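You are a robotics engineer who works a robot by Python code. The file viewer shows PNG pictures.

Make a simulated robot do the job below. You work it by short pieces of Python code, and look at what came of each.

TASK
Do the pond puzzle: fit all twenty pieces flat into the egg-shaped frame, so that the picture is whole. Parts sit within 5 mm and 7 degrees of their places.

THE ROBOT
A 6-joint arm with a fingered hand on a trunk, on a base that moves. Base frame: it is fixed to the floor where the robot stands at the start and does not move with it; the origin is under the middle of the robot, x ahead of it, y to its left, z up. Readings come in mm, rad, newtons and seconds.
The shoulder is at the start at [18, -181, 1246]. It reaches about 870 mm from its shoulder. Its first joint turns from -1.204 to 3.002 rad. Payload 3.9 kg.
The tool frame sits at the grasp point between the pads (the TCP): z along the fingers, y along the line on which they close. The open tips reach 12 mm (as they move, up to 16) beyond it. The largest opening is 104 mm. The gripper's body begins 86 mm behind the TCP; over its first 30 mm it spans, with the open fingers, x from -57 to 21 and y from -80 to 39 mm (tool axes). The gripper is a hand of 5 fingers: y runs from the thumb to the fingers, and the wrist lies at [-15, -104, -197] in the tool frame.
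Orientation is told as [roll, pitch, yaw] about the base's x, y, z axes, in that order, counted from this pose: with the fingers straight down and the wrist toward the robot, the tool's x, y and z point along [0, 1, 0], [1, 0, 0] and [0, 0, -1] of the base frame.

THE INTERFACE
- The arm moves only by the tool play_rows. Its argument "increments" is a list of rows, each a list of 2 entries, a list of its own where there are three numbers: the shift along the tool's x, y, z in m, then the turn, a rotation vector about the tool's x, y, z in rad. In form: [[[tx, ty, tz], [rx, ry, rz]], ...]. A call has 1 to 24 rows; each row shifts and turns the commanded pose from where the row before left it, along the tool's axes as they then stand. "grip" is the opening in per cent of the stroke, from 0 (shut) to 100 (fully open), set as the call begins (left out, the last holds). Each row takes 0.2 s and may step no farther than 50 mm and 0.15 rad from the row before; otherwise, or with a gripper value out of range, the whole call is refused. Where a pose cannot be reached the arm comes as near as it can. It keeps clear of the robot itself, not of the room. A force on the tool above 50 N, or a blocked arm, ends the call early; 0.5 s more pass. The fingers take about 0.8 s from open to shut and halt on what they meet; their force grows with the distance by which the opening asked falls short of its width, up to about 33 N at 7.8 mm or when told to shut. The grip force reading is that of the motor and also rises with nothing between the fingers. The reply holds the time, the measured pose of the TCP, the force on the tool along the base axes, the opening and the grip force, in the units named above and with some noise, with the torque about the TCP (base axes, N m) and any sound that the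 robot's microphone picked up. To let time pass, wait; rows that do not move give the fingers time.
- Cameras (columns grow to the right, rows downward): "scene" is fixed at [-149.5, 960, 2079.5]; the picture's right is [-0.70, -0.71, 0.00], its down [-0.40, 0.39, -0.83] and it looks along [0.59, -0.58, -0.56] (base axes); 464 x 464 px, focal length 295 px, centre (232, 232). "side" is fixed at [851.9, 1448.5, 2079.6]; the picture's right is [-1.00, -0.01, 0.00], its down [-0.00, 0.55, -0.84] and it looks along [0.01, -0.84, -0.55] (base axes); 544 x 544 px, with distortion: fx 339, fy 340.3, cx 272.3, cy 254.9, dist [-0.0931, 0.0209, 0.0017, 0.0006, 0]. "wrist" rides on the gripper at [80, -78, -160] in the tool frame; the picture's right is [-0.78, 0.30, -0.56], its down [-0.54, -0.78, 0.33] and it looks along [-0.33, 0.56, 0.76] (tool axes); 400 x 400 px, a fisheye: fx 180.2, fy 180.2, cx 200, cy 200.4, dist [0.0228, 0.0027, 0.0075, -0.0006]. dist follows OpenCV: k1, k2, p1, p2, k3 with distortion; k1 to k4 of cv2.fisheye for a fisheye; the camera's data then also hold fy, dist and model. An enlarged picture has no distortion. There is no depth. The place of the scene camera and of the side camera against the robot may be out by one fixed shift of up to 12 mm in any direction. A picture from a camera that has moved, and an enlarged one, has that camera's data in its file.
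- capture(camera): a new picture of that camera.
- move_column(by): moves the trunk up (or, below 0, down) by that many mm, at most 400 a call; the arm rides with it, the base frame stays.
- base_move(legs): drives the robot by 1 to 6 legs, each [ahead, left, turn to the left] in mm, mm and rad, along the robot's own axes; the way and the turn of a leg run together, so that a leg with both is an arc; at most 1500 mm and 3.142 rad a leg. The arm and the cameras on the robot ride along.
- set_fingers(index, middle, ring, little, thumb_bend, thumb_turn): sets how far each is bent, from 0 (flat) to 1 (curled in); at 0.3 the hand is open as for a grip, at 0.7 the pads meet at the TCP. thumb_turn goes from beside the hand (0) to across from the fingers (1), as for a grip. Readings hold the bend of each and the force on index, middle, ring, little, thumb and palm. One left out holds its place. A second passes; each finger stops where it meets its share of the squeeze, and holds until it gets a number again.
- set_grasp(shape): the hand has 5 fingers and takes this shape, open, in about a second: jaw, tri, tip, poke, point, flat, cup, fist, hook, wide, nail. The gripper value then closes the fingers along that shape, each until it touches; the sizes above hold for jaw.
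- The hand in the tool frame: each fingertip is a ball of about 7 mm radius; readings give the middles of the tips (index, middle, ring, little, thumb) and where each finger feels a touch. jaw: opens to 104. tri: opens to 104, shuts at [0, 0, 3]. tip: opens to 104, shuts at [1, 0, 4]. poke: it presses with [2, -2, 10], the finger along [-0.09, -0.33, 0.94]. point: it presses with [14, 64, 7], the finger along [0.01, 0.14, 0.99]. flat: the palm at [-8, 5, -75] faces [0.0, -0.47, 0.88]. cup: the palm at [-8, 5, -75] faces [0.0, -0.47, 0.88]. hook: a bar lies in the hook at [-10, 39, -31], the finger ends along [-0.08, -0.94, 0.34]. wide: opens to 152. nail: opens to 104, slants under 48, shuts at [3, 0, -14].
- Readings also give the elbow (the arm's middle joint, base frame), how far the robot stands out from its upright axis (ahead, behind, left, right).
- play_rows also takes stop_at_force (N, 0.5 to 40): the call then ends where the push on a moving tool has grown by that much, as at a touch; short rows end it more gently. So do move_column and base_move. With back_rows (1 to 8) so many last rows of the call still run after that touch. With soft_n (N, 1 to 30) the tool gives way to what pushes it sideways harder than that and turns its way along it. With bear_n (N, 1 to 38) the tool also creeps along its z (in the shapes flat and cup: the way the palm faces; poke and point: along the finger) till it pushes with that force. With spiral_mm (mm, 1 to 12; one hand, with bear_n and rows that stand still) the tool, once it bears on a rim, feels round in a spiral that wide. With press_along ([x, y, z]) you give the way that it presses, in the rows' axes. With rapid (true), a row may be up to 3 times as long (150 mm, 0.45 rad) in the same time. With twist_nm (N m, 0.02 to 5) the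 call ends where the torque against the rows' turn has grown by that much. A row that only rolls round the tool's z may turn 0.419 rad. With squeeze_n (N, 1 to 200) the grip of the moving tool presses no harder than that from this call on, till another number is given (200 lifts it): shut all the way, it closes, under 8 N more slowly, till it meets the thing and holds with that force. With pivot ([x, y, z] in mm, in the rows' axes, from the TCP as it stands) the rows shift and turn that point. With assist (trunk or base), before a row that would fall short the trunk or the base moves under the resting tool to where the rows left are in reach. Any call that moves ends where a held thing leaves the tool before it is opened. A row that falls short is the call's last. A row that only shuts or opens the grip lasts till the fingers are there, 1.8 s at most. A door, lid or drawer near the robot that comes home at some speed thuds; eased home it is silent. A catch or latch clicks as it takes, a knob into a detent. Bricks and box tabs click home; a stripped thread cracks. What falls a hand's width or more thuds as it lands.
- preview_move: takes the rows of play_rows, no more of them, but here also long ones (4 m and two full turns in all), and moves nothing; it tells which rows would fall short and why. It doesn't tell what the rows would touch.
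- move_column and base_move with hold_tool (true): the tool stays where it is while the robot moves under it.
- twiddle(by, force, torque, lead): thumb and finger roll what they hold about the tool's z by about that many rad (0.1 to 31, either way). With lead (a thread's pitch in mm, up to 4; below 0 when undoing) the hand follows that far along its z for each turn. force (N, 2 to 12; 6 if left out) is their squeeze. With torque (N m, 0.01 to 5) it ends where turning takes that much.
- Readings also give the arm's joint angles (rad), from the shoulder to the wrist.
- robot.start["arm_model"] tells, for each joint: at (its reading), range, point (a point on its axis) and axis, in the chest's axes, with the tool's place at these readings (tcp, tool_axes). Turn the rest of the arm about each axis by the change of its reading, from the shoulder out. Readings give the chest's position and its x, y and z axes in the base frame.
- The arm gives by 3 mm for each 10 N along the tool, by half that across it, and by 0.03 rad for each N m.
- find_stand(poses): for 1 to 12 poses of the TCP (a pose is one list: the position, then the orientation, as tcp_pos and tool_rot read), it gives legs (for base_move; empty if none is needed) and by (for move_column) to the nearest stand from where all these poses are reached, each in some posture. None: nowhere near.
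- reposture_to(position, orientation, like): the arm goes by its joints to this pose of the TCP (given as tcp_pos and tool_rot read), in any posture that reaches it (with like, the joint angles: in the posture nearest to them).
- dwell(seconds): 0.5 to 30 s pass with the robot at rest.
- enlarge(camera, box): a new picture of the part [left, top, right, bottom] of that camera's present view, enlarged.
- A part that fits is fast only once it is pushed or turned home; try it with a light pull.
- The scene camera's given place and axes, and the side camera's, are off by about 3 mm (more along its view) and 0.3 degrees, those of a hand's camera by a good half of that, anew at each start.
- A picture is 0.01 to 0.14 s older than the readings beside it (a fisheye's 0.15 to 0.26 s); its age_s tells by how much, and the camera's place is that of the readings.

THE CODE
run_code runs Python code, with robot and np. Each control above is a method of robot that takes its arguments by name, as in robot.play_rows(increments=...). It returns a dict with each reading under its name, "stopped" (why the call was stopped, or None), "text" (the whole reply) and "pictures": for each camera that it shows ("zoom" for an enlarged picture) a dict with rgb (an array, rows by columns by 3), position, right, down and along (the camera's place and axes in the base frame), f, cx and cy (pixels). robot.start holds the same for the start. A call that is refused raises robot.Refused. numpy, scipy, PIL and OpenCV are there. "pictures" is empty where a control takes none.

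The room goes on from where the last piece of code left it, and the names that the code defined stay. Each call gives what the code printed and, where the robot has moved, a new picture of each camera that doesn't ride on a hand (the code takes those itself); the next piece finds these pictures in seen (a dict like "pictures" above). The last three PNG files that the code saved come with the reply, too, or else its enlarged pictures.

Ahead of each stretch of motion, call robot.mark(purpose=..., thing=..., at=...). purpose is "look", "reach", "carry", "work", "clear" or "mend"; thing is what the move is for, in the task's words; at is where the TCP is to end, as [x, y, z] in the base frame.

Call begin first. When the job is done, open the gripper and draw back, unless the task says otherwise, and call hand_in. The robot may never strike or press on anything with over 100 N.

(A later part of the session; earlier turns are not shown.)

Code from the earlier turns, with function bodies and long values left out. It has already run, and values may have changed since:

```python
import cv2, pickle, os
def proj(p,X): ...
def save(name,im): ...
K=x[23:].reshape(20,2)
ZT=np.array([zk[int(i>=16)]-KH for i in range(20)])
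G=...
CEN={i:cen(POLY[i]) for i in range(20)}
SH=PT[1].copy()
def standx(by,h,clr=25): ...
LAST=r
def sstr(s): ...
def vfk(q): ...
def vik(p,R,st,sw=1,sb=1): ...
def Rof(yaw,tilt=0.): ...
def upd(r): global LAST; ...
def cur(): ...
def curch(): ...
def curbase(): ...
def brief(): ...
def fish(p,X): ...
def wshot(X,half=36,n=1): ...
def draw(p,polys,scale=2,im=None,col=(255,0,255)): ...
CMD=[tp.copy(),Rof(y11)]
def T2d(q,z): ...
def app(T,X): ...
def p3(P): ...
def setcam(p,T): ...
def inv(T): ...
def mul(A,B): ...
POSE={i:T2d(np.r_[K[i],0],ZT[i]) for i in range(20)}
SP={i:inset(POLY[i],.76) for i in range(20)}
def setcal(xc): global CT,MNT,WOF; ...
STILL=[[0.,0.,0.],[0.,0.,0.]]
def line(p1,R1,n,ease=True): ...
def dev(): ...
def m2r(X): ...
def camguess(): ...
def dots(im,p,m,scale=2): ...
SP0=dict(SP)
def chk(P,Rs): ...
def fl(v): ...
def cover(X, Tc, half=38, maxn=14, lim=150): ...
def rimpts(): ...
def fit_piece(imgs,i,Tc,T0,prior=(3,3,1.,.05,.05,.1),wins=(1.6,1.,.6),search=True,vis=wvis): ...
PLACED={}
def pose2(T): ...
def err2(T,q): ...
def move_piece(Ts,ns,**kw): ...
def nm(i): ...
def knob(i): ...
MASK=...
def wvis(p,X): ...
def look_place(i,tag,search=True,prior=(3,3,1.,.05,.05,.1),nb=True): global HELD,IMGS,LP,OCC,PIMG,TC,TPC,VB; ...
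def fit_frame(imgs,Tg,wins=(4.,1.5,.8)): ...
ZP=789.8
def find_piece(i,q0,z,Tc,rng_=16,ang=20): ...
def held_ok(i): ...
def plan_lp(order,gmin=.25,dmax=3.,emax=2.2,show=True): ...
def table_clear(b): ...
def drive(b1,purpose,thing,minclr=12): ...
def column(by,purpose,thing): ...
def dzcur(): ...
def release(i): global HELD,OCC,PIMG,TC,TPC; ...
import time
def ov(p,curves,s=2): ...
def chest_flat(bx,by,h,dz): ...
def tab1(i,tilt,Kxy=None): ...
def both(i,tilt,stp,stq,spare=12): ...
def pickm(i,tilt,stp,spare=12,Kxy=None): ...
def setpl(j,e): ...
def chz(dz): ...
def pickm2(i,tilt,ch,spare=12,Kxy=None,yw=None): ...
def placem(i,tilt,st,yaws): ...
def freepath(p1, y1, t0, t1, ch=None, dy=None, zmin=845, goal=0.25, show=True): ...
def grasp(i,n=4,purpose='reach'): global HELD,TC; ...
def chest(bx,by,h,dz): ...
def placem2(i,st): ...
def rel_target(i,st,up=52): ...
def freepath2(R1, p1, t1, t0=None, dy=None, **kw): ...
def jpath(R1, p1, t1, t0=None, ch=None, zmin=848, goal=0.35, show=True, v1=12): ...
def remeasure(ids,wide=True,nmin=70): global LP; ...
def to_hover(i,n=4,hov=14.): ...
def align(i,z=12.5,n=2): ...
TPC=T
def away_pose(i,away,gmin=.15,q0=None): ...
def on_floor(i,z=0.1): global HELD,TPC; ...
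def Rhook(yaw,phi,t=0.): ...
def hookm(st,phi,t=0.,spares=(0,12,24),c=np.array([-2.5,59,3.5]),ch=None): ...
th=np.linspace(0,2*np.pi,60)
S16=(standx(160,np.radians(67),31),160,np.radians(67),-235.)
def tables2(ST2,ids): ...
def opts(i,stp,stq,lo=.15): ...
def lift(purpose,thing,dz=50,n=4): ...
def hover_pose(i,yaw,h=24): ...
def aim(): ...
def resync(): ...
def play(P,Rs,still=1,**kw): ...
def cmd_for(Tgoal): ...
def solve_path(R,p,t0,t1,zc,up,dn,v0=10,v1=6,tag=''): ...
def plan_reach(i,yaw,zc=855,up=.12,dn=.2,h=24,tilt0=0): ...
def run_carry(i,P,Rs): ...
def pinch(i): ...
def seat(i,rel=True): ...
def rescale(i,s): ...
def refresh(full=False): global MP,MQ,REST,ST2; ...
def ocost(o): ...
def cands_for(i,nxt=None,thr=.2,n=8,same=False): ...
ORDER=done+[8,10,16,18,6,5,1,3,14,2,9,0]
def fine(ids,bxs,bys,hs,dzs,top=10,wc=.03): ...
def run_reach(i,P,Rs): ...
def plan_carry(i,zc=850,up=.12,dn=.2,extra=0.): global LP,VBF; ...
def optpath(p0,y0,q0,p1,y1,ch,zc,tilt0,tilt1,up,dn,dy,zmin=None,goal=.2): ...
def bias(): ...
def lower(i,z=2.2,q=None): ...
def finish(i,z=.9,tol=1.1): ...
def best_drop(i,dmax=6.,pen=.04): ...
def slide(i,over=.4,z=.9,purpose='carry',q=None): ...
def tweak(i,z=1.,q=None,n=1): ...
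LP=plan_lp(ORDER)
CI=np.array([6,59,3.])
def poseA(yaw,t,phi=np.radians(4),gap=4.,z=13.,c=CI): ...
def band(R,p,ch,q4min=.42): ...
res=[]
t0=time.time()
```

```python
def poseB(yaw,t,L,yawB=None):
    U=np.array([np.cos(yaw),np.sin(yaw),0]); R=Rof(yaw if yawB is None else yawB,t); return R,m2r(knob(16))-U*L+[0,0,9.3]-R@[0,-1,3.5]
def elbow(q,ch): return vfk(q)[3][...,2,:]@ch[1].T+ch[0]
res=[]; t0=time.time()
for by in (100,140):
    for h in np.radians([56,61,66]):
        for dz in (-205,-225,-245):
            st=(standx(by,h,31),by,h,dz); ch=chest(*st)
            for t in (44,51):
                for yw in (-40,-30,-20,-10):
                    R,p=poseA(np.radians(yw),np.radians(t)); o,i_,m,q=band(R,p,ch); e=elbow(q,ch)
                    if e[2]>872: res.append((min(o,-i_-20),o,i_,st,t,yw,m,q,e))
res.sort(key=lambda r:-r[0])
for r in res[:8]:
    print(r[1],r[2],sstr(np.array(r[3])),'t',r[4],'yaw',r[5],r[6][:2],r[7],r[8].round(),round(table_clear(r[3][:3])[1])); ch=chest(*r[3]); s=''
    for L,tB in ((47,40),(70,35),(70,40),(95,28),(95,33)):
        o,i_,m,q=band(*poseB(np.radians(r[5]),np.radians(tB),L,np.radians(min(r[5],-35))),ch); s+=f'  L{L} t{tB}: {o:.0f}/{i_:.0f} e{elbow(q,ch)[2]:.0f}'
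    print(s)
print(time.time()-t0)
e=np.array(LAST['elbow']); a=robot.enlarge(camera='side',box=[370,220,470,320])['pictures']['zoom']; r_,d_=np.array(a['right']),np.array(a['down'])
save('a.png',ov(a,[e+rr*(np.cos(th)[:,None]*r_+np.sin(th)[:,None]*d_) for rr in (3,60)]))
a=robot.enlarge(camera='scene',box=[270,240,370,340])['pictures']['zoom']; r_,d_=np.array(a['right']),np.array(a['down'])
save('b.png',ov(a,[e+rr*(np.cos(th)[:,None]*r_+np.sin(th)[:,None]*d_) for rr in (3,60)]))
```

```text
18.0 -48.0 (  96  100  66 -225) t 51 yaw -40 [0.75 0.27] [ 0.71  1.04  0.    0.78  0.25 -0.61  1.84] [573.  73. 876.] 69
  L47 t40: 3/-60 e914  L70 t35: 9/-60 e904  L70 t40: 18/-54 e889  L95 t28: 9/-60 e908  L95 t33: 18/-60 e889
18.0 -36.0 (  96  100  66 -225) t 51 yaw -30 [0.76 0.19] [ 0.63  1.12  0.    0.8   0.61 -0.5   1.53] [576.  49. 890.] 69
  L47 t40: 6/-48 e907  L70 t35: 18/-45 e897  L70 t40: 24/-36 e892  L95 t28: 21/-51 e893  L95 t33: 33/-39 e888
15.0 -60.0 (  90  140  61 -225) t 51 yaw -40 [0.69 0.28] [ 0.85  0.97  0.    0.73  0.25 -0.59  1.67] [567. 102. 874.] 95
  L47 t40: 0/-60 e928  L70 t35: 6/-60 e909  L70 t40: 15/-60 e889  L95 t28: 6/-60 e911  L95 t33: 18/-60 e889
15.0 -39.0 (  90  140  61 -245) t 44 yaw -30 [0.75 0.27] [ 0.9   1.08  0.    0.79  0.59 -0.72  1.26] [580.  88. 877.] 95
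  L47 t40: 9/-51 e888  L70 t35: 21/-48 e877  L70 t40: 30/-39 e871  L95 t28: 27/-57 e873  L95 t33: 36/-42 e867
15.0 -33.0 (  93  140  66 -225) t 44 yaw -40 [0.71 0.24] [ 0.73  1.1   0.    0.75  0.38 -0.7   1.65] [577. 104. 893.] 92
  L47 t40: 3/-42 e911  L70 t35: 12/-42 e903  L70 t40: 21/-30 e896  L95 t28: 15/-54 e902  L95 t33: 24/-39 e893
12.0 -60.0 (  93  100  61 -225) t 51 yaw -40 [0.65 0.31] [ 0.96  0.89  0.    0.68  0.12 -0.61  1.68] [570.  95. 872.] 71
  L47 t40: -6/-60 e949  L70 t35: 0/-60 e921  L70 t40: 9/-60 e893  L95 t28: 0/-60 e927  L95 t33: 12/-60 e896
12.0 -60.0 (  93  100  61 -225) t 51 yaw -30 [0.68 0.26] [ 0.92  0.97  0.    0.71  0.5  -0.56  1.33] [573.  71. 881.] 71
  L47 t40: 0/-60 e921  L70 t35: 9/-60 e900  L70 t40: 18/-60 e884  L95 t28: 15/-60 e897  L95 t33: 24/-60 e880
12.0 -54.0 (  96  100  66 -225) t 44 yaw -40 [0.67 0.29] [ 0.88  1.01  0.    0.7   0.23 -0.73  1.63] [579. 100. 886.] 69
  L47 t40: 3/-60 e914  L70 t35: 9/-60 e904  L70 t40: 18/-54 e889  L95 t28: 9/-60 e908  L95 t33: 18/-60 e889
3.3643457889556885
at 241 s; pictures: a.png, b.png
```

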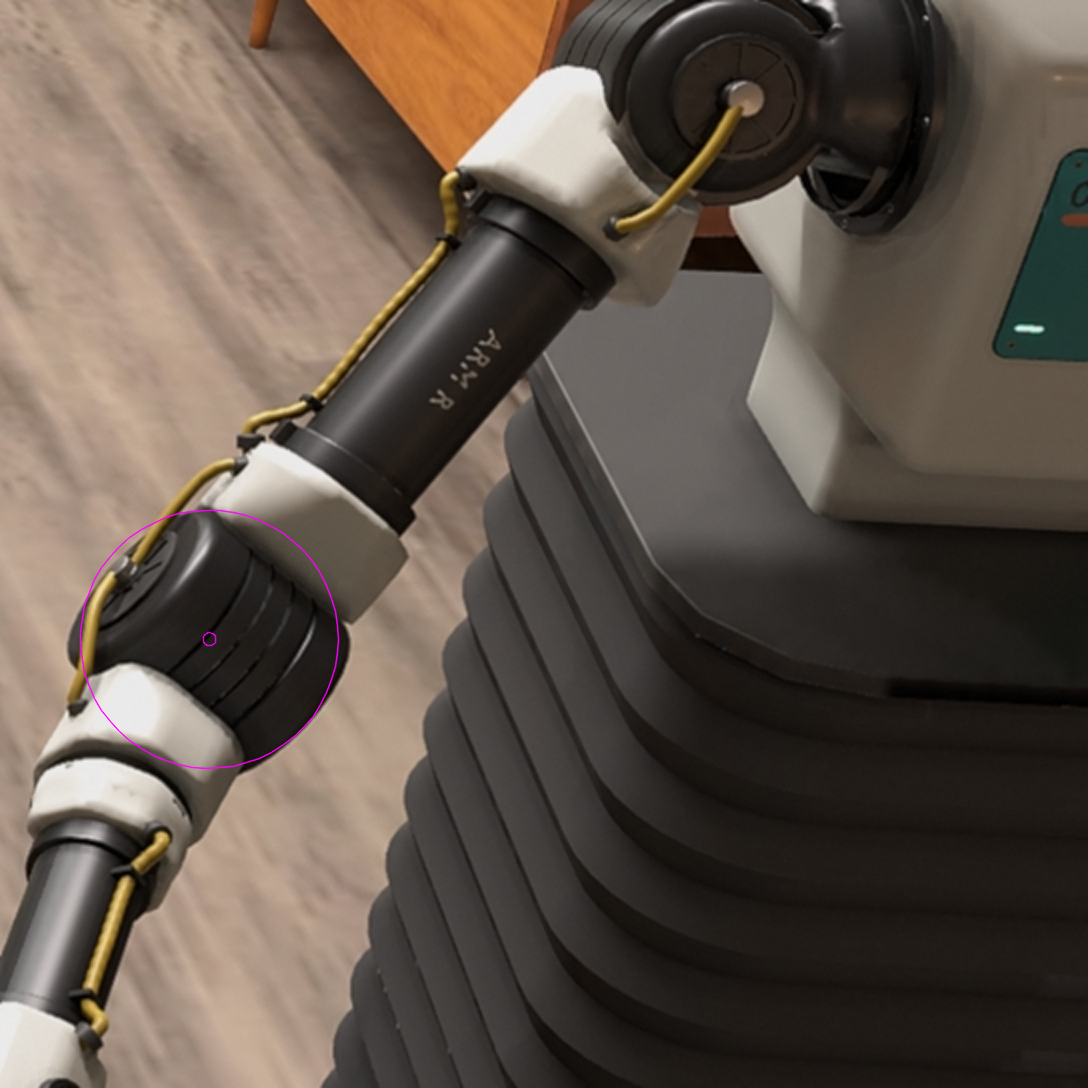

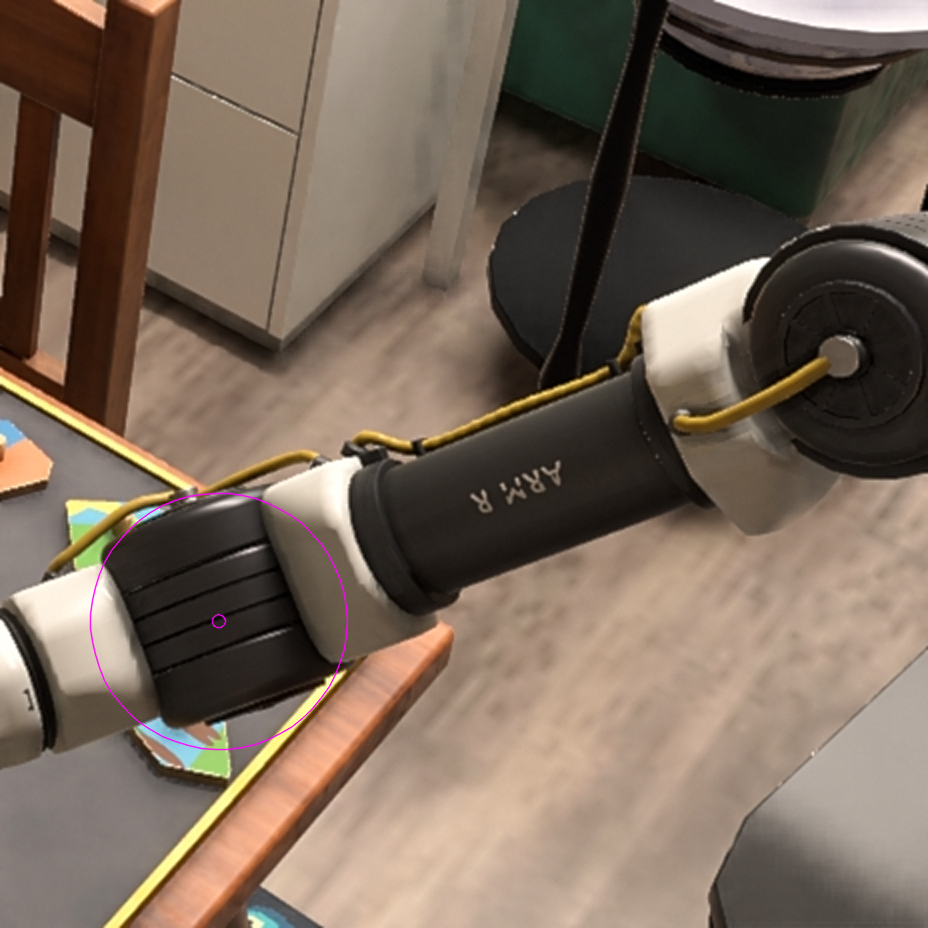

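```python
h=np.radians(62); S16=(standx(135,h,30),135,h,-235.); print(S16,table_clear(S16[:3])); ch=chest(*S16)
for t,yw in ((48,-30),(48,-35),(44,-30)):
    R,p=poseA(np.radians(yw),np.radians(t)); o,i_,m,q=band(R,p,ch); print(t,yw,o,i_,m,q,elbow(q,ch))
r=lift('clear',nm(10),dz=50); brief()
Tg=camguess(); IMGS=cover(rimpts(),Tg); TC,d,n,rs=fit_frame(IMGS,Tg); print(d,n,rs); OCC=[(j,POSE[j]) for j in PLACED]
remeasure([10,8,17,13])
ok=drive(S16,'reach',nm(16)); print(resync()); brief(); print(dev())
```

```text
(np.float64(92.20026099541582), 135, np.float64(1.0821041362364843), -235.0) (np.float64(30.0), np.float64(90.51162648206821))
48 -30 18.0 -39.0 [0.76 0.24 2.06 0.22 9.  ] [ 0.78  1.1   0.    0.8   0.64 -0.6   1.35] [575.75  73.55 882.34]
48 -35 18.0 -45.0 [0.77 0.27 2.01 0.15 9.  ] [ 0.79  1.06  0.    0.81  0.46 -0.64  1.53] [574.2   81.97 874.64]
44 -30 12.0 -42.0 [0.72 0.25 2.08 0.26 9.  ] [ 0.87  1.07  0.    0.76  0.58 -0.69  1.27] [579.31  88.05 886.08]
t 242.2 tcp [412.9, 474.3, 851.6] rot [0.007, -0.062, 2.12] F [0.5, 0.4, -0.3] open 30.9 gf 0.0 ff [0.0, 0.0, 0.1, 0.0, 0.0, 0.0] base [-98.5, 34.4, 1.49] q [0.335, 0.73, 0.0, 1.155, 1.269, -1.173, -1.023]
[ 0.38 -0.57  0.5  -0.01  0.    0.  ] [89, 461, 207] 0.053948833663024436
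10 moved [0.05 0.03 0.05] 133 0.046 vs nominal [-0.41 -0.14 -0.35] {8: 1.2, 12: 3.39, 13: 1.69, 17: 0.56}
8 moved [-0.05 -0.06 -0.06] 170 0.051 vs nominal [-0.22  0.8  -0.03] {10: 1.22, 17: 1.44, -1: -0.35}
17 no fit (array([-0.08, -0.01, -0.39]), 134, np.float64(0.11))
13 moved [ 0.08 -0.13 -0.33] 162 0.041 vs nominal [ 0.13 -0.87 -0.8 ] {7: 0.21, 10: 1.7, 11: 0.46, 12: 0.39, 17: 1.11, 19: 1.61}
clearances {16: 2.0, 18: 2.0, 6: 1.24, 5: 1.35, 1: 1.57, 3: 1.42, 14: 2.0, 2: 1.26, 9: 1.63, 0: 0.99} slack 0.0
drive [ 151.16 -155.84   -0.41] clear table/legs [30. 91.] tcp y range 336.0 474.0 z 852.0
landed [ 92.9  132.4    1.07] off [ 0.7  -2.6  -0.58] clear [29. 88.] dev [-8.16  1.49  5.2   5.26 -8.54 -1.07]
[ 5.18 -3.35 -0.75]
t 244.5 tcp [732.4, 329.9, 857.0] rot [0.001, -0.065, 1.699] F [1.2, 0.1, -0.1] open 31.0 gf 0.0 ff [0.0, 0.0, 0.0, 0.1, 0.1, 0.0] base [92.9, 132.4, 1.072] q [0.485, 0.691, 0.0, 0.906, 1.258, -1.199, -1.168]
[-2.98 -1.86  4.45  1.59 -6.55 -3.94]
at 244 s; pictures: scene, side, 1668_zoom.png, 1670_zoom.png, 1671_zoom.png
```

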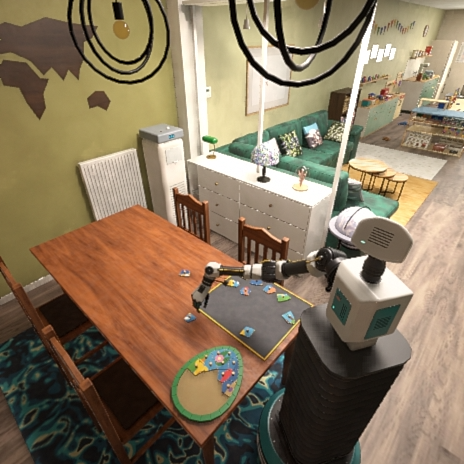

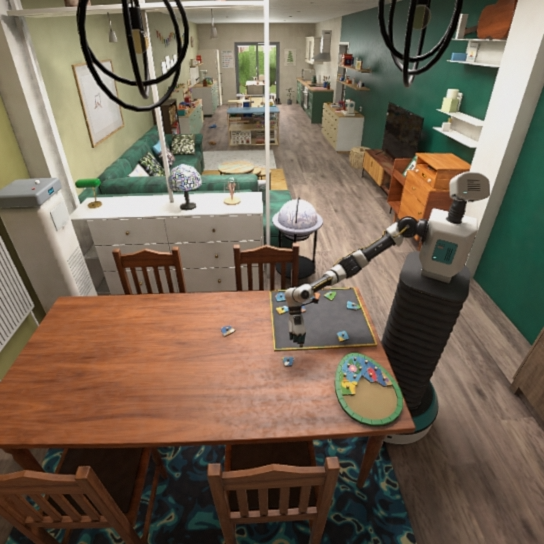

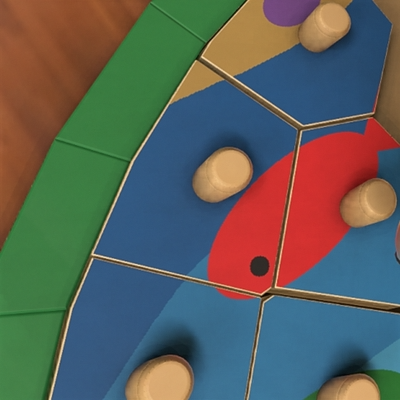

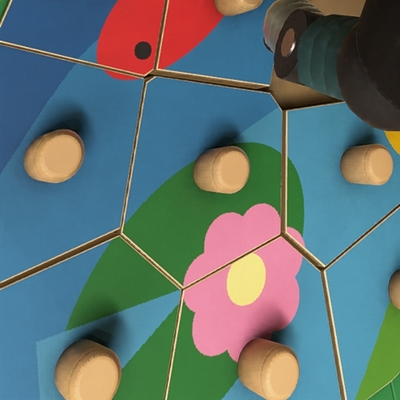

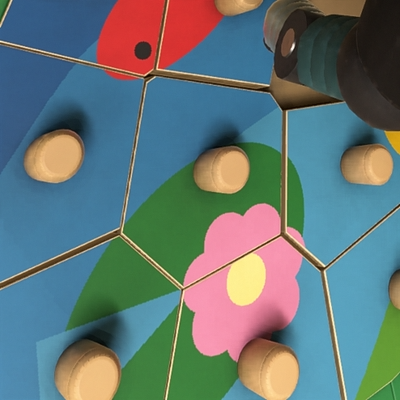

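```python
DZ16=-235.; chB=chz(DZ16); YA_,TA_=np.radians(-32),np.radians(47)
RA,pA=poseA(YA_,TA_); print(pA,band(RA,pA,chB),curch()[0],chest(*curbase(),dzcur())[0])
res=[]; t0=time.time(); CHS={dz:chz(dz) for dz in (75,-40,-140,DZ16)}
for dx in (-50,-75,-100,-130):
    for dy in (40,90,140,200):
        for up in (50,80):
            p=pA+[dx,dy,up]; bb=[band(RA,p+[0,0,dz-DZ16],c) for dz,c in CHS.items()]; e=elbow(bb[-1][3],chB)
            res.append((min(min(b[0] for b in bb),min(-b[1] for b in bb)-28,e[2]-875),dx,dy,up,[(b[0],b[1]) for b in bb],e,bb[-1][2]))
res.sort(key=lambda r:-r[0])
for r in res[:8]: print(round(r[0]),r[1:4],np.array(r[4]).tolist(),r[5].round(),r[6][:2])
print(time.time()-t0)
```

```text
[1062.55  199.22  788.32] (np.float64(18.0), np.float64(-45.0), array([0.76, 0.27, 2.03, 0.19, 9.  ]), array([ 0.82,  1.06,  0.  ,  0.8 ,  0.54, -0.64,  1.4 ])) [  47.4  106.7 1323.7] [  47.45  104.24 1322.19]
-3 (-50, 90, 80) [[-3.0, -60.0], [12.0, -60.0], [33.0, -60.0], [60.0, -39.0]] [575.  84. 875.] [1.01 0.48]
-4 (-75, 90, 50) [[21.0, -60.0], [33.0, -60.0], [57.0, -60.0], [60.0, -24.0]] [565.  40. 875.] [1.05 0.37]
-10 (-75, 90, 80) [[21.0, -60.0], [36.0, -60.0], [57.0, -60.0], [60.0, -18.0]] [570.  42. 887.] [0.99 0.35]
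-11 (-50, 90, 50) [[-3.0, -60.0], [9.0, -60.0], [33.0, -60.0], [60.0, -45.0]] [570.  80. 864.] [1.07 0.48]
-15 (-130, 140, 80) [[57.0, -60.0], [60.0, -60.0], [60.0, -60.0], [60.0, -27.0]] [563.  55. 860.] [0.8  0.42]
-18 (-50, 140, 80) [[-18.0, -60.0], [-3.0, -60.0], [21.0, -60.0], [51.0, -60.0]] [573. 149. 865.] [0.98 0.67]
-21 (-75, 200, 80) [[-18.0, -60.0], [-3.0, -60.0], [21.0, -60.0], [54.0, -60.0]] [561. 195. 854.] [0.92 0.85]
-21 (-75, 140, 80) [[6.0, -60.0], [21.0, -60.0], [45.0, -60.0], [60.0, -60.0]] [569. 119. 854.] [0.91 0.65]
1.9797921180725098
at 244 s; pictures: none, as the robot has not moved
```

```python
pre=pA+[-68,95,65]; print([band(RA,pre+[0,0,dz-DZ16],c)[:2] for dz,c in CHS.items()],elbow(band(RA,pre,chB)[3],chB))
by=DZ16-dzcur()
P,Rs,ok=jpath(RA,pre-[0,0,by],TA_,t0=0.,goal=.4); print(ok,P.round()[::2])
# final approach at the low trunk
for s in np.linspace(0,1,5):
    p=pre+(pA+[0,0,22]-pre)*s; o,i_,m,q=band(RA,p,chB); print(s,o,i_,m[:2],elbow(q,chB).round())
```

```text
[(np.float64(12.0), np.float64(-60.0)), (np.float64(27.0), np.float64(-60.0)), (np.float64(48.0), np.float64(-60.0)), (np.float64(60.0), np.float64(-30.0))] [568.97  59.57 871.23]
path margin [0.61 0.45 1.19 2.71 9.  ] bend [[1.7, 4.0, -3.7, -0.1], [10.2, 4.7, 2.4, -0.0]] rows 18 turn -130 q [ 1.    0.75  0.    0.65  0.09 -0.83  1.43] every row is in reach
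True [[ 746.  331.  864.]
 [ 773.  330.  892.]
 [ 801.  328.  923.]
 [ 833.  325.  958.]
 [ 867.  321.  997.]
 [ 902.  316. 1038.]
 [ 935.  310. 1080.]
 [ 966.  303. 1121.]
 [ 988.  296. 1153.]]
0.0 60.0 -30.0 [1.01 0.43] [569.  60. 871.]
0.25 60.0 -27.0 [1.1  0.39] [570.  52. 878.]
0.5 51.0 -27.0 [1.09 0.35] [571.  52. 881.]
0.75 36.0 -30.0 [0.97 0.33] [573.  59. 883.]
1.0 21.0 -39.0 [0.8  0.28] [578.  76. 887.]
at 244 s; pictures: scene, side
```

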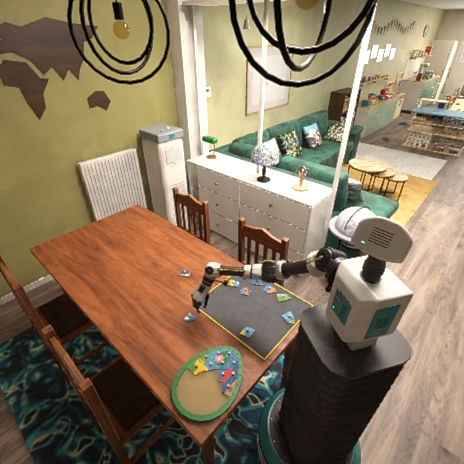

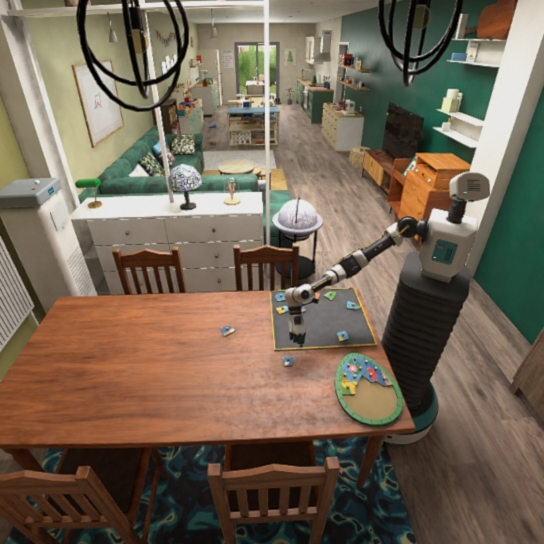

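```python
robot.mark(purpose='reach',thing=nm(16),at=fl(pA)); r=play(P,Rs,still=0,grip=100); brief(); print(dev(),LAST['fingertips'])
DZ16=-231.
print(band(CMD[1],cur()[0]+[0,0,DZ16-dzcur()],chz(DZ16)))
if not r['stopped'] and np.linalg.norm(dev()[:3])<15:
    r=column(DZ16-dzcur(),'reach',nm(16)); brief(); print(dev(),LAST['elbow'],curch()[0],chest(*curbase(),dzcur())[0],LAST['fingertips'])
    w=robot.capture(camera='wrist')['pictures']['wrist']; save('b.png',cv2.resize(w['rgb'],None,fx=2,fy=2))
```

```text
t 249.4 tcp [993.5, 295.6, 1163.3] rot [0.822, -0.068, -0.559] F [-0.1, -0.4, -0.9] open 98.7 gf 0.0 ff [0.0, 0.0, 0.1, 0.1, 0.1, 0.0] base [92.8, 132.3, 1.072] q [0.911, 0.756, 0.0, 0.757, 0.038, -0.833, 1.48]
[-1.05  1.38  0.98  2.4   0.64 -0.38] [[-0.2, 58.7, 2.3], [-7.3, -2.6, -47.1], [-25.5, -7.4, -55.3], [-35.4, -8.4, -61.8], [-0.2, -59.5, 2.2]]
(np.float64(60.0), np.float64(-33.0), array([1.  , 0.45, 1.97, 0.14, 9.  ]), array([ 0.68,  1.07,  0.  ,  1.3 ,  0.35, -1.01,  1.77]))
column -305.0 tcp [996.0, 294.2, 859.6] [0.83, -0.068, -0.555] cmd-expected [-0.27 -0.34  0.23] cmd-read [  0.27   0.34 304.77] travel [-119.0, 338.0] q [0.675, 1.087, 0.0, 1.309, 0.36, -1.0, 1.775]
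t 253.8 tcp [996.0, 294.2, 859.6] rot [0.83, -0.068, -0.555] F [1.0, -0.1, -1.2] open 98.7 gf 0.1 ff [0.1, 0.1, 0.0, 0.0, 0.1, 0.0] base [92.8, 132.3, 1.072] q [0.675, 1.087, 0.0, 1.309, 0.36, -1.0, 1.775]
[ 1.72  0.31  2.05  9.17 -3.5   3.97] [590.8, 58.3, 862.2] [  92.8  175.3 1007.9] [  93.59  173.77 1006.32] [[-0.2, 58.7, 2.3], [-7.3, -2.6, -47.1], [-25.5, -7.4, -55.3], [-35.4, -8.4, -61.8], [-0.2, -59.5, 2.2]]
at 254 s; pictures: scene, side, b.png
```

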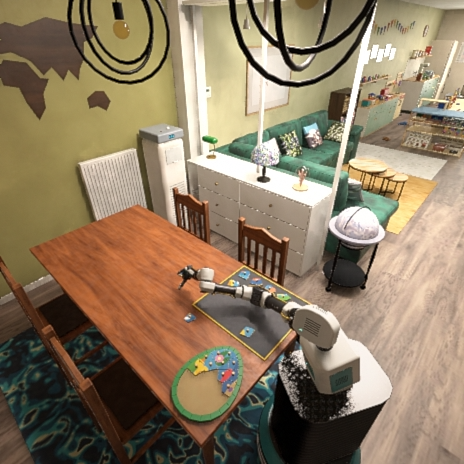

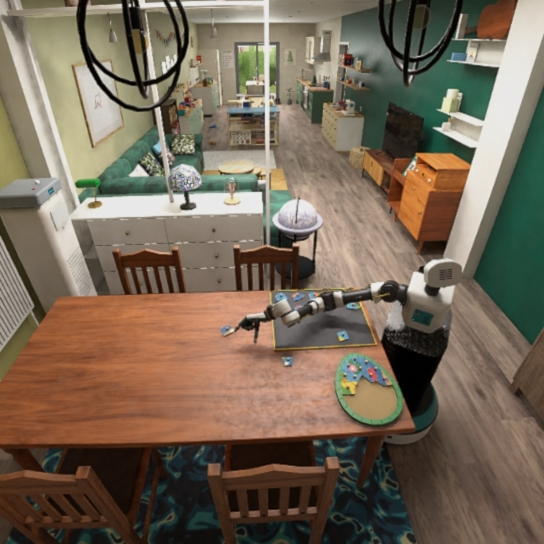

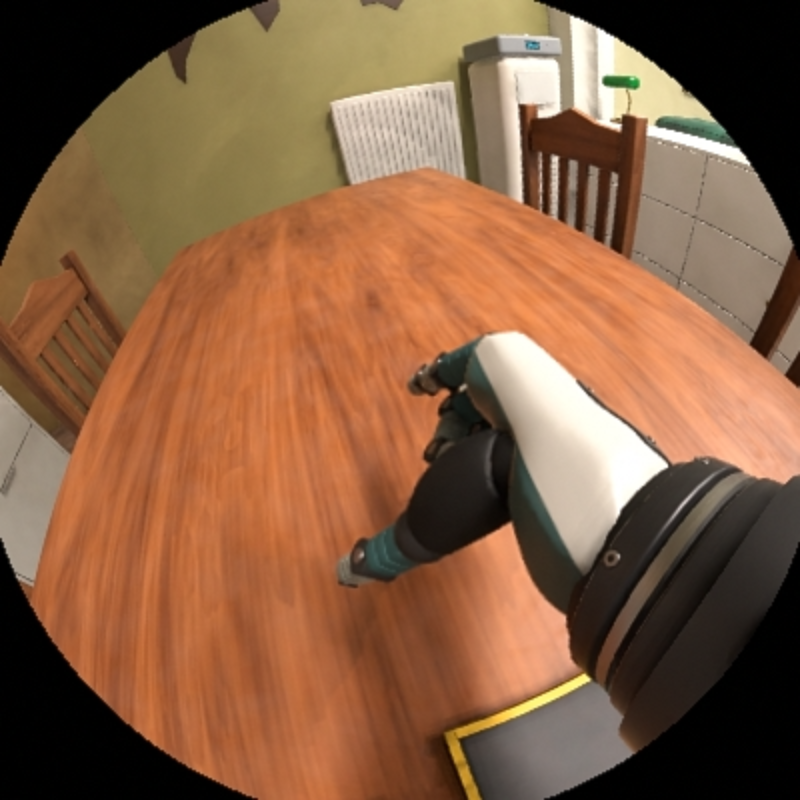

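```python
CI=np.array([-.2,58.7,2.3]); ch=curch()
for yw,t in ((-32,47),(-36,47),(-32,43),(-38,44)):
    RA,pA=poseA(np.radians(yw),np.radians(t),phi=np.radians(5),c=CI); o,i_,m,q=band(RA,pA,ch)
    P1,R1=line(pA+[0,0,20],RA,6); P=np.r_[P1,[pA]]; Rs=np.r_[R1,[RA]]
    print(yw,t,o,i_,m[:2],q,elbow(q,ch).round(),chk(P,Rs))
```

```text
-32 47 15.0 -51.0 [0.71 0.26] [ 0.87  1.03  0.    0.74  0.49 -0.62  1.36] [576.  92. 883.] every row is in reach
fingertips at the last pose, as now bent (base frame): [[1115.0, 174.0, 795.0], [1039.0, 172.0, 818.0], [1028.0, 159.0, 810.0], [1020.0, 149.0, 807.0], [1016.0, 236.0, 785.0]]
-36 47 15.0 -57.0 [0.7  0.29] [ 0.9   1.    0.    0.74  0.35 -0.65  1.49] [575. 101. 879.] every row is in reach
fingertips at the last pose, as now bent (base frame): [[1115.0, 173.0, 795.0], [1039.0, 176.0, 818.0], [1026.0, 165.0, 810.0], [1018.0, 155.0, 807.0], [1020.0, 241.0, 785.0]]
-32 43 9.0 -54.0 [0.66 0.27] [ 0.97  1.01  0.    0.69  0.43 -0.69  1.28] [580. 108. 890.] every row is in reach
fingertips at the last pose, as now bent (base frame): [[1115.0, 174.0, 795.0], [1040.0, 174.0, 821.0], [1028.0, 161.0, 814.0], [1021.0, 151.0, 812.0], [1017.0, 236.0, 785.0]]
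-38 44 12.0 -60.0 [0.65 0.3 ] [ 0.99  0.97  0.    0.68  0.25 -0.71  1.47] [578. 119. 884.] every row is in reach
fingertips at the last pose, as now bent (base frame): [[1114.0, 173.0, 795.0], [1039.0, 180.0, 820.0], [1026.0, 168.0, 813.0], [1018.0, 159.0, 810.0], [1022.0, 244.0, 785.0]]
at 254 s; pictures: scene, side
```

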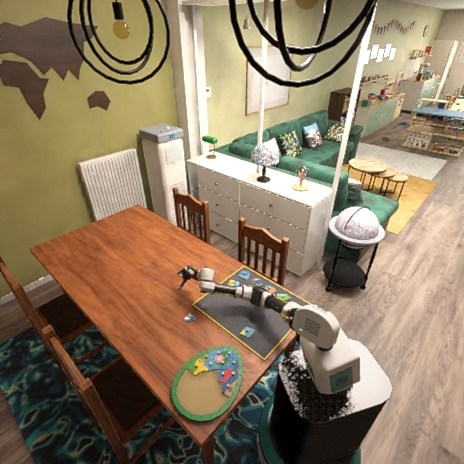

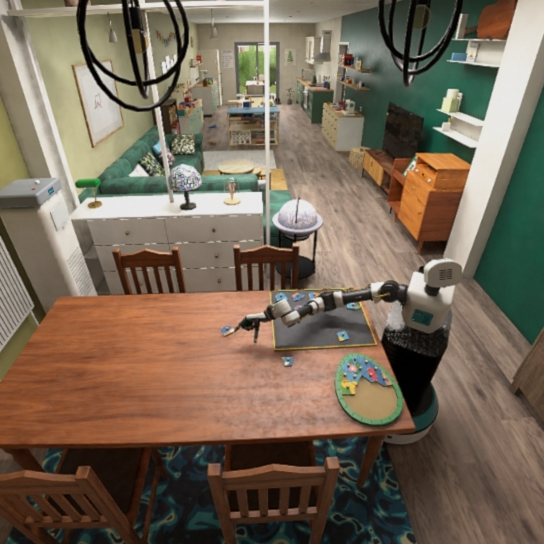

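```python
YA_,TA_,PH_=np.radians(-32),np.radians(48),np.radians(2.5)
RA,pA=poseA(YA_,TA_,phi=PH_,z=13.5,gap=5,c=CI); print(band(RA,pA,ch)[:2])
P,Rs=line(pA+[0,0,20],RA,6); txt=chk(np.r_[P,[pA]],np.r_[Rs,[RA]]); print(txt)
if txt.startswith('every'):
    robot.mark(purpose='reach',thing=nm(16),at=fl(pA)); r=play(P,Rs,still=3); brief(); print(dev(),LAST['elbow'])
    TC=camguess(); OCC=[]; q0=pose2(POSE[16])
    T=find_piece(16,q0,ZT[16],TC,rng_=8,ang=5); print('vs my record',pose2(T)-q0)
    p=wshot(T[1],38,2); T2,d,m,r=fit_piece([p],16,TC,T,prior=(5,5,5.,.002,.002,.1),search=False); print('free z',d,np.median(np.abs(r)),set(m['k']))
```

```text
(np.float64(12.0), np.float64(-51.0))
every row is in reach
fingertips at the last pose, as now bent (base frame): [[1116.0, 173.0, 796.0], [1041.0, 170.0, 820.0], [1029.0, 158.0, 812.0], [1021.0, 148.0, 809.0], [1017.0, 235.0, 791.0]]
t 255.8 tcp [1067.1, 203.3, 813.7] rot [0.847, -0.051, -0.559] F [0.2, 0.4, -0.1] open 98.7 gf 0.0 ff [0.1, 0.0, 0.1, 0.1, 0.0, 0.0] base [92.8, 132.3, 1.072] q [0.866, 1.077, 0.0, 0.81, 0.555, -0.686, 1.381]
[  1.23   0.6   -0.7    3.92 -11.14  -0.06] [598.4, 80.2, 877.3]
found [ 744.05 -375.06  -59.7 ] 20 0.177
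vs my record [-7.77 -0.25 -0.09]
free z [-0.26 -0.06  0.68  0.   -0.   -0.06] 0.24918279422099054 {np.int64(0), np.int64(5)}
at 256 s; pictures: scene, side, a.png
```

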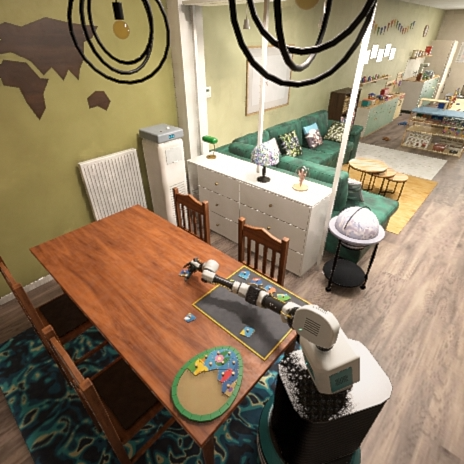

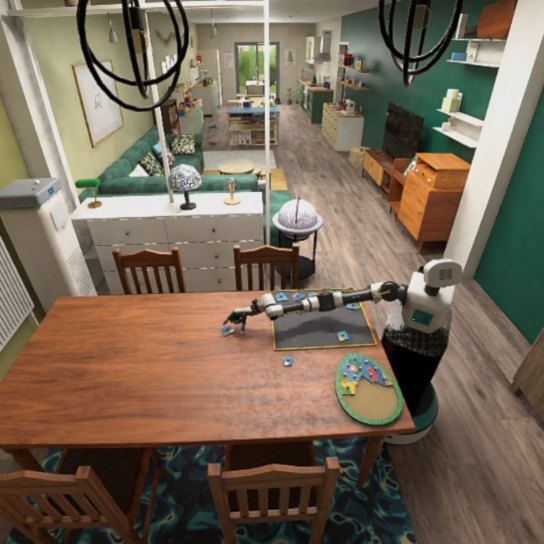

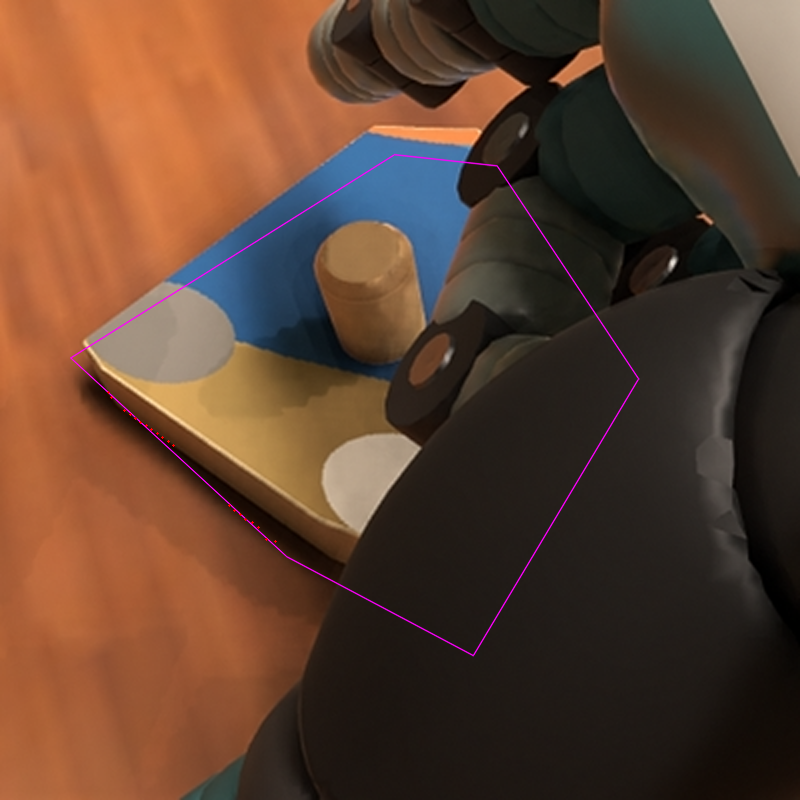

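```python
p=setcam(wshot(POSE[16][1],45,3),TC); T=POSE[16]; th=np.linspace(0,2*np.pi,30)
def knobs(i,T): return [app(T,np.c_[CEN[i][0]+rr*np.cos(th),CEN[i][1]+rr*np.sin(th),z+0*th]) for z,rr in ((0,6),(17,4.6))]
X=app(T,p3(SP[16])); save('a.png',draw(p,knobs(16,T)+[X],2)); print(wvis(p,X),np.median(np.abs(SP[16]-SP0[16])))
```

```text
[ True  True False False False False] 0.0
at 256 s; pictures: a.png
```

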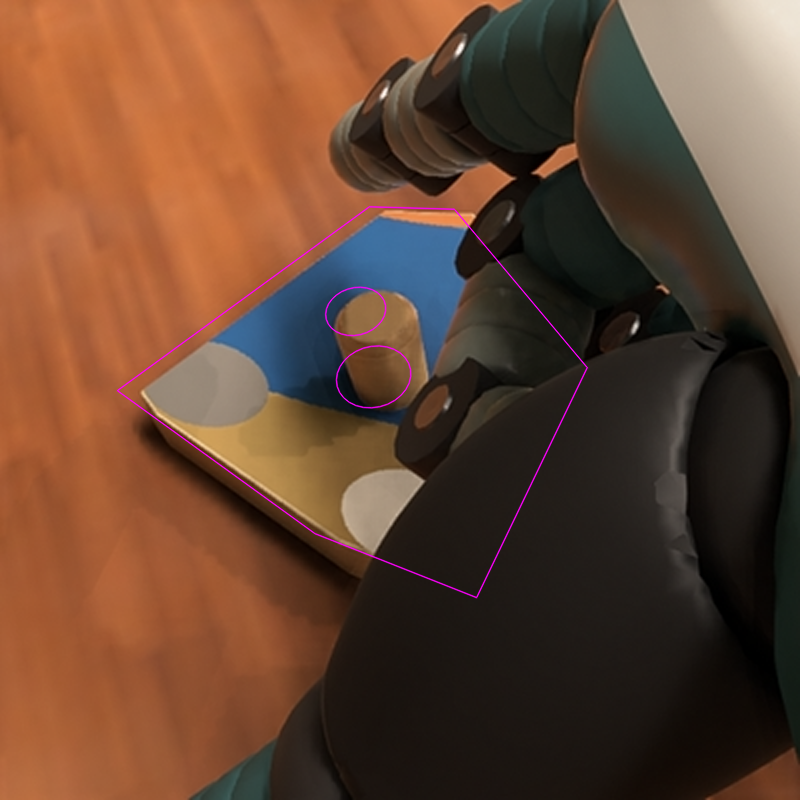

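```python
def pix2fish(p,uv):
    uv=(np.array(uv,float)+.5)/2-.5; D=np.c_[(uv[:,0]-p['cx'])/p['f'],(uv[:,1]-p['cy'])/p['f'],np.ones(len(uv))]
    X=np.array(p['position'])+200*(D[:,:1]*np.array(p['right'])+D[:,1:2]*np.array(p['down'])+np.array(p['along'])); return fish(p,X)
poly=[(320,120),(325,185),(380,200),(450,200),(447,265),(425,350),(388,415),(388,470),(345,560),(310,680),(180,800),(800,800),(800,0),(430,0)]
m=np.zeros((1600,1600),np.uint8); cv2.fillPoly(m,[np.round(pix2fish(p,poly)*4).astype(np.int32)],1); MASK['wide']=m
def wvis(p,X):
    o=LAST['opening']; uv=fish(p,X); m=MASK['closed' if o<16 else 'open' if o<80 else 'wide']; k=np.clip(np.round(uv*4).astype(int),0,1599)
    return (m[k[:,1],k[:,0]]==0)&(np.hypot(uv[:,0]-200,uv[:,1]-200)<205)
fit_piece.__defaults__=fit_piece.__defaults__[:-1]+(wvis,)
def ray_hit(p,uv,z):
    uv=(np.array(uv,float)+.5)/2-.5; d=(uv[0]-p['cx'])/p['f']*np.array(p['right'])+(uv[1]-p['cy'])/p['f']*np.array(p['down'])+np.array(p['along']); o=np.array(p['position']); return o+d*(z-o[2])/d[2]
print('knob top',ray_hit(p,(377,315),ZT[16]+17.3),'base',ray_hit(p,(390,379),ZT[16]),knob(16))
dk=ray_hit(p,(377,315),ZT[16]+17.3)-knob(16); T0=(POSE[16][0],POSE[16][1]+[dk[0],dk[1],0])
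T,d,m,r=fit_piece([p],16,TC,T0,prior=(2,2,.01,.0001,.0001,.03),search=False); print(d,len(r),set(m['k']),np.median(np.abs(r)),app(T,np.r_[CEN[16],0]))
T2,d,m2,r=fit_piece([p],16,TC,T,prior=(5,5,5.,.002,.002,.1),search=False); print('free z',d,np.median(np.abs(r)))
Tw=mul(TC,inv(CT)); tip=app(Tw,np.array(LAST['fingertips'][0])); pt=proj(p,tip[None]); 
save('a.png',dots(draw(p,knobs(16,T)+[app(T,p3(SP[16])),tip+7*(np.cos(th)[:,None]*np.array(p['right'])+np.sin(th)[:,None]*np.array(p['down']))],2),p,m)); print('tip',tip)
```

```text
knob top [1099.38  179.92  798.2 ] base [1100.11  180.4   780.9 ] [1101.72  182.78  780.9 ]
[ 0.32 -0.15 -0.    0.    0.   -0.  ] 96 {np.int64(0), np.int64(4), np.int64(5)} 0.05618340062947791 [1099.7   179.78  780.9 ]
free z [ 1.12  0.19 -1.36  0.    0.    0.  ] 0.0512681671578612
tip [1118.19  173.79  814.14]
at 256 s; pictures: a.png
```

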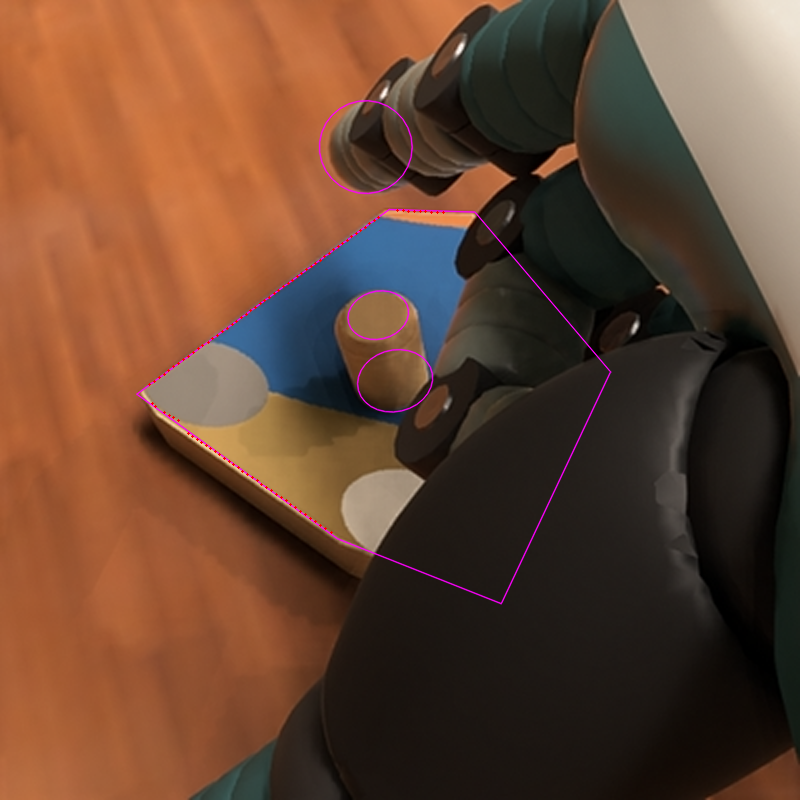

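```python
POSE[16]=T; K[16]=knob(16)[:2]
Uy=np.array([np.cos(YA_),np.sin(YA_),0]); Ux=np.array([-np.sin(YA_),np.cos(YA_),0])
def rel16():
    Tw=mul(TC,inv(CT)); ft=app(Tw,np.array(LAST['fingertips'],float))-knob(16); return np.c_[ft@Ux,ft@Uy,ft[:,2]]
def look16(T0,rot=.03,show=True):
    global TC
    TC=camguess(); p=setcam(wshot(T0[1],45,3),TC)
    T,d,m,r=fit_piece([p],16,TC,T0,prior=(3,3,.01,.0001,.0001,.1),search='rot'); POSE[16]=T; K[16]=knob(16)[:2]
    print('fit',d[:2],np.degrees(d[5]).round(1),len(r),set(int(k) for k in m['k']),np.median(np.abs(r)).round(3),'knob',knob(16),'index/thumb (across, along, up)',rel16()[[0,4]].round(1).tolist())
    save('a.png',dots(draw(p,knobs(16,T)+[app(T,p3(SP[16]))],2),p,m)); return p
e=rel16()[0]; d=Ux*(-.8-e[0])+Uy*(17.5-e[1])+[0,0,13.5-e[2]]; print(e,d)
P,Rs=line(CMD[0]+d,CMD[1],3); txt=chk(P,Rs); print(txt)
if txt.startswith('every'):
    robot.mark(purpose='reach',thing=nm(16),at=fl(P[-1])); r=play(P,Rs,still=1,stop_at_force=3); brief(); p=look16(POSE[16]); print(LAST['elbow'])
```

```text
[ 4.72 18.85 33.24] [ -4.07  -3.97 -19.74]
every row is in reach
fingertips at the last pose, as now bent (base frame): [[1112.0, 170.0, 796.0], [1037.0, 166.0, 821.0], [1025.0, 154.0, 813.0], [1017.0, 144.0, 809.0], [1013.0, 231.0, 791.0]]
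t 257.1 tcp [1061.1, 199.8, 796.5] rot [0.847, -0.052, -0.562] F [-0.5, 0.5, -0.3] open 98.7 gf 0.0 ff [0.0, 0.0, 0.1, 0.0, 0.0, 0.0] base [92.8, 132.3, 1.072] q [0.766, 1.086, 0.0, 0.845, 0.562, -0.648, 1.456]
fit [-0.59  3.57] 0.2 81 {0, 1, 5} 0.037 knob [1099.11  183.34  780.9 ] index/thumb (across, along, up) [[-4.3, 18.0, 16.1], [-3.7, -100.1, 10.1]]
[594.3, 68.4, 871.0]
at 257 s; pictures: scene, side, a.png
```

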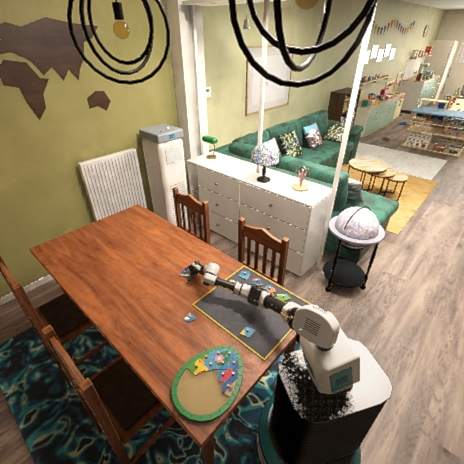

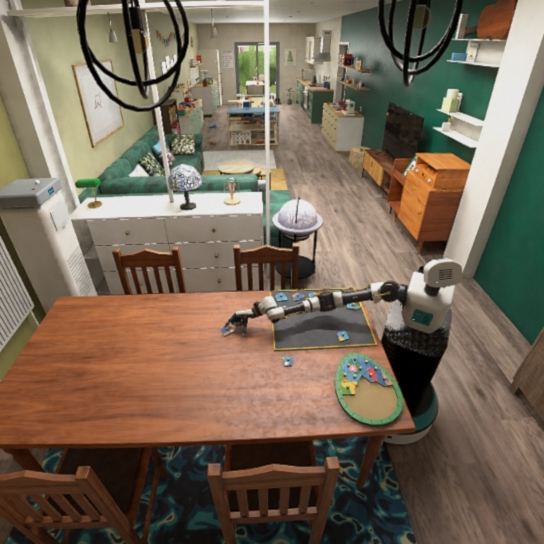

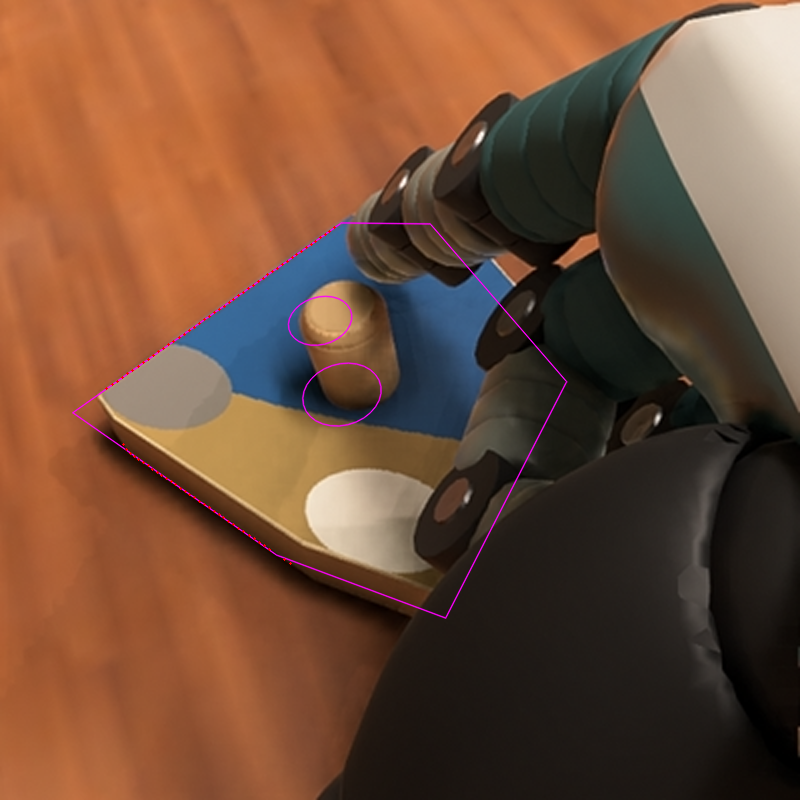

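```python
print('knob top',ray_hit(p,(343,307),ZT[16]+17.3))
def look16(T0,search=False,wins=(1.8,1.,.6)):
    global TC
    TC=camguess(); p=setcam(wshot(T0[1],45,3),TC)
    T,d,m,r=fit_piece([p],16,TC,T0,prior=(3,3,.01,.0001,.0001,.1),search=search,wins=wins); POSE[16]=T; K[16]=knob(16)[:2]
    print('fit',d[:2],np.degrees(d[5]).round(1),len(r),set(int(k) for k in m['k']),np.median(np.abs(r)).round(3),'knob',knob(16),'index/thumb (across, along, up)',rel16()[[0,4]].round(1).tolist())
    save('a.png',dots(draw(p,knobs(16,T)+[app(T,p3(SP[16]))],2),p,m)); return p
kt=ray_hit(p,(343,307),ZT[16]+17.3); dk=kt-app(T,np.r_[CEN[16],0]); p=look16((T[0],T[1]+[dk[0],dk[1],0])); print(dev())
```

```text
knob top [1099.84  179.58  798.2 ]
fit [0.86 0.2 ] 0.2 92 {0, 1, 5} 0.041 knob [1100.69  179.78  780.9 ] index/thumb (across, along, up) [[-2.1, 14.8, 16.1], [-1.5, -103.3, 10.1]]
[ -0.7    1.07   1.84   3.37 -11.99  -3.05]
at 257 s; pictures: a.png
```

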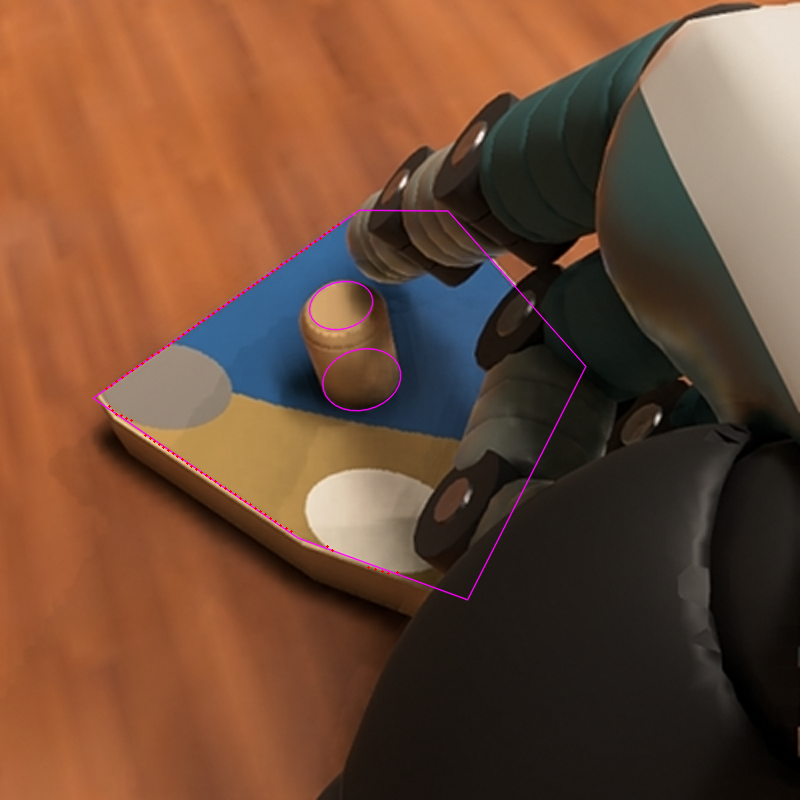

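```python
T16=POSE[16]; e=rel16()[0]; d=Ux*1.3+[0,0,-1.8]+Uy*.5
robot.mark(purpose='work',thing=nm(16),at=fl(CMD[0]-Uy*35)); r=play(*line(CMD[0]+d,CMD[1],1),still=0)
r=upd(robot.play_rows(increments=[STILL],grip=50)); brief(); print(LAST['fingertips'],LAST.get('touch'))
TC=camguess(); tip=app(mul(TC,inv(CT)),np.array(LAST['fingertips'][0],float)); kk=tip-Uy*13; T0=(T16[0],T16[1]+np.r_[kk[:2]-knob(16)[:2],0]); print(tip,T0[1]-T16[1])
p=setcam(wshot(T0[1],45,3),TC); save('a.png',draw(p,knobs(16,T0)+[app(T0,p3(SP[16]))],2))
```

```text
t 260.1 tcp [1062.8, 199.7, 792.6] rot [0.847, -0.052, -0.562] F [0.7, -0.5, -1.2] open 51.6 gf 0.0 ff [0.0, 0.0, 0.0, 0.0, 0.0, 0.0] base [92.8, 132.3, 1.072] q [0.794, 1.073, 0.0, 0.817, 0.559, -0.639, 1.428]
[[0.3, 32.5, 3.5], [-8.6, -2.5, -47.3], [-25.5, -7.4, -55.3], [-35.2, -8.4, -61.2], [0.4, -34.0, 2.8]] None
[1092.35  185.08  791.32] [-19.37  12.19   0.  ]
at 260 s; pictures: scene, side, a.png
```

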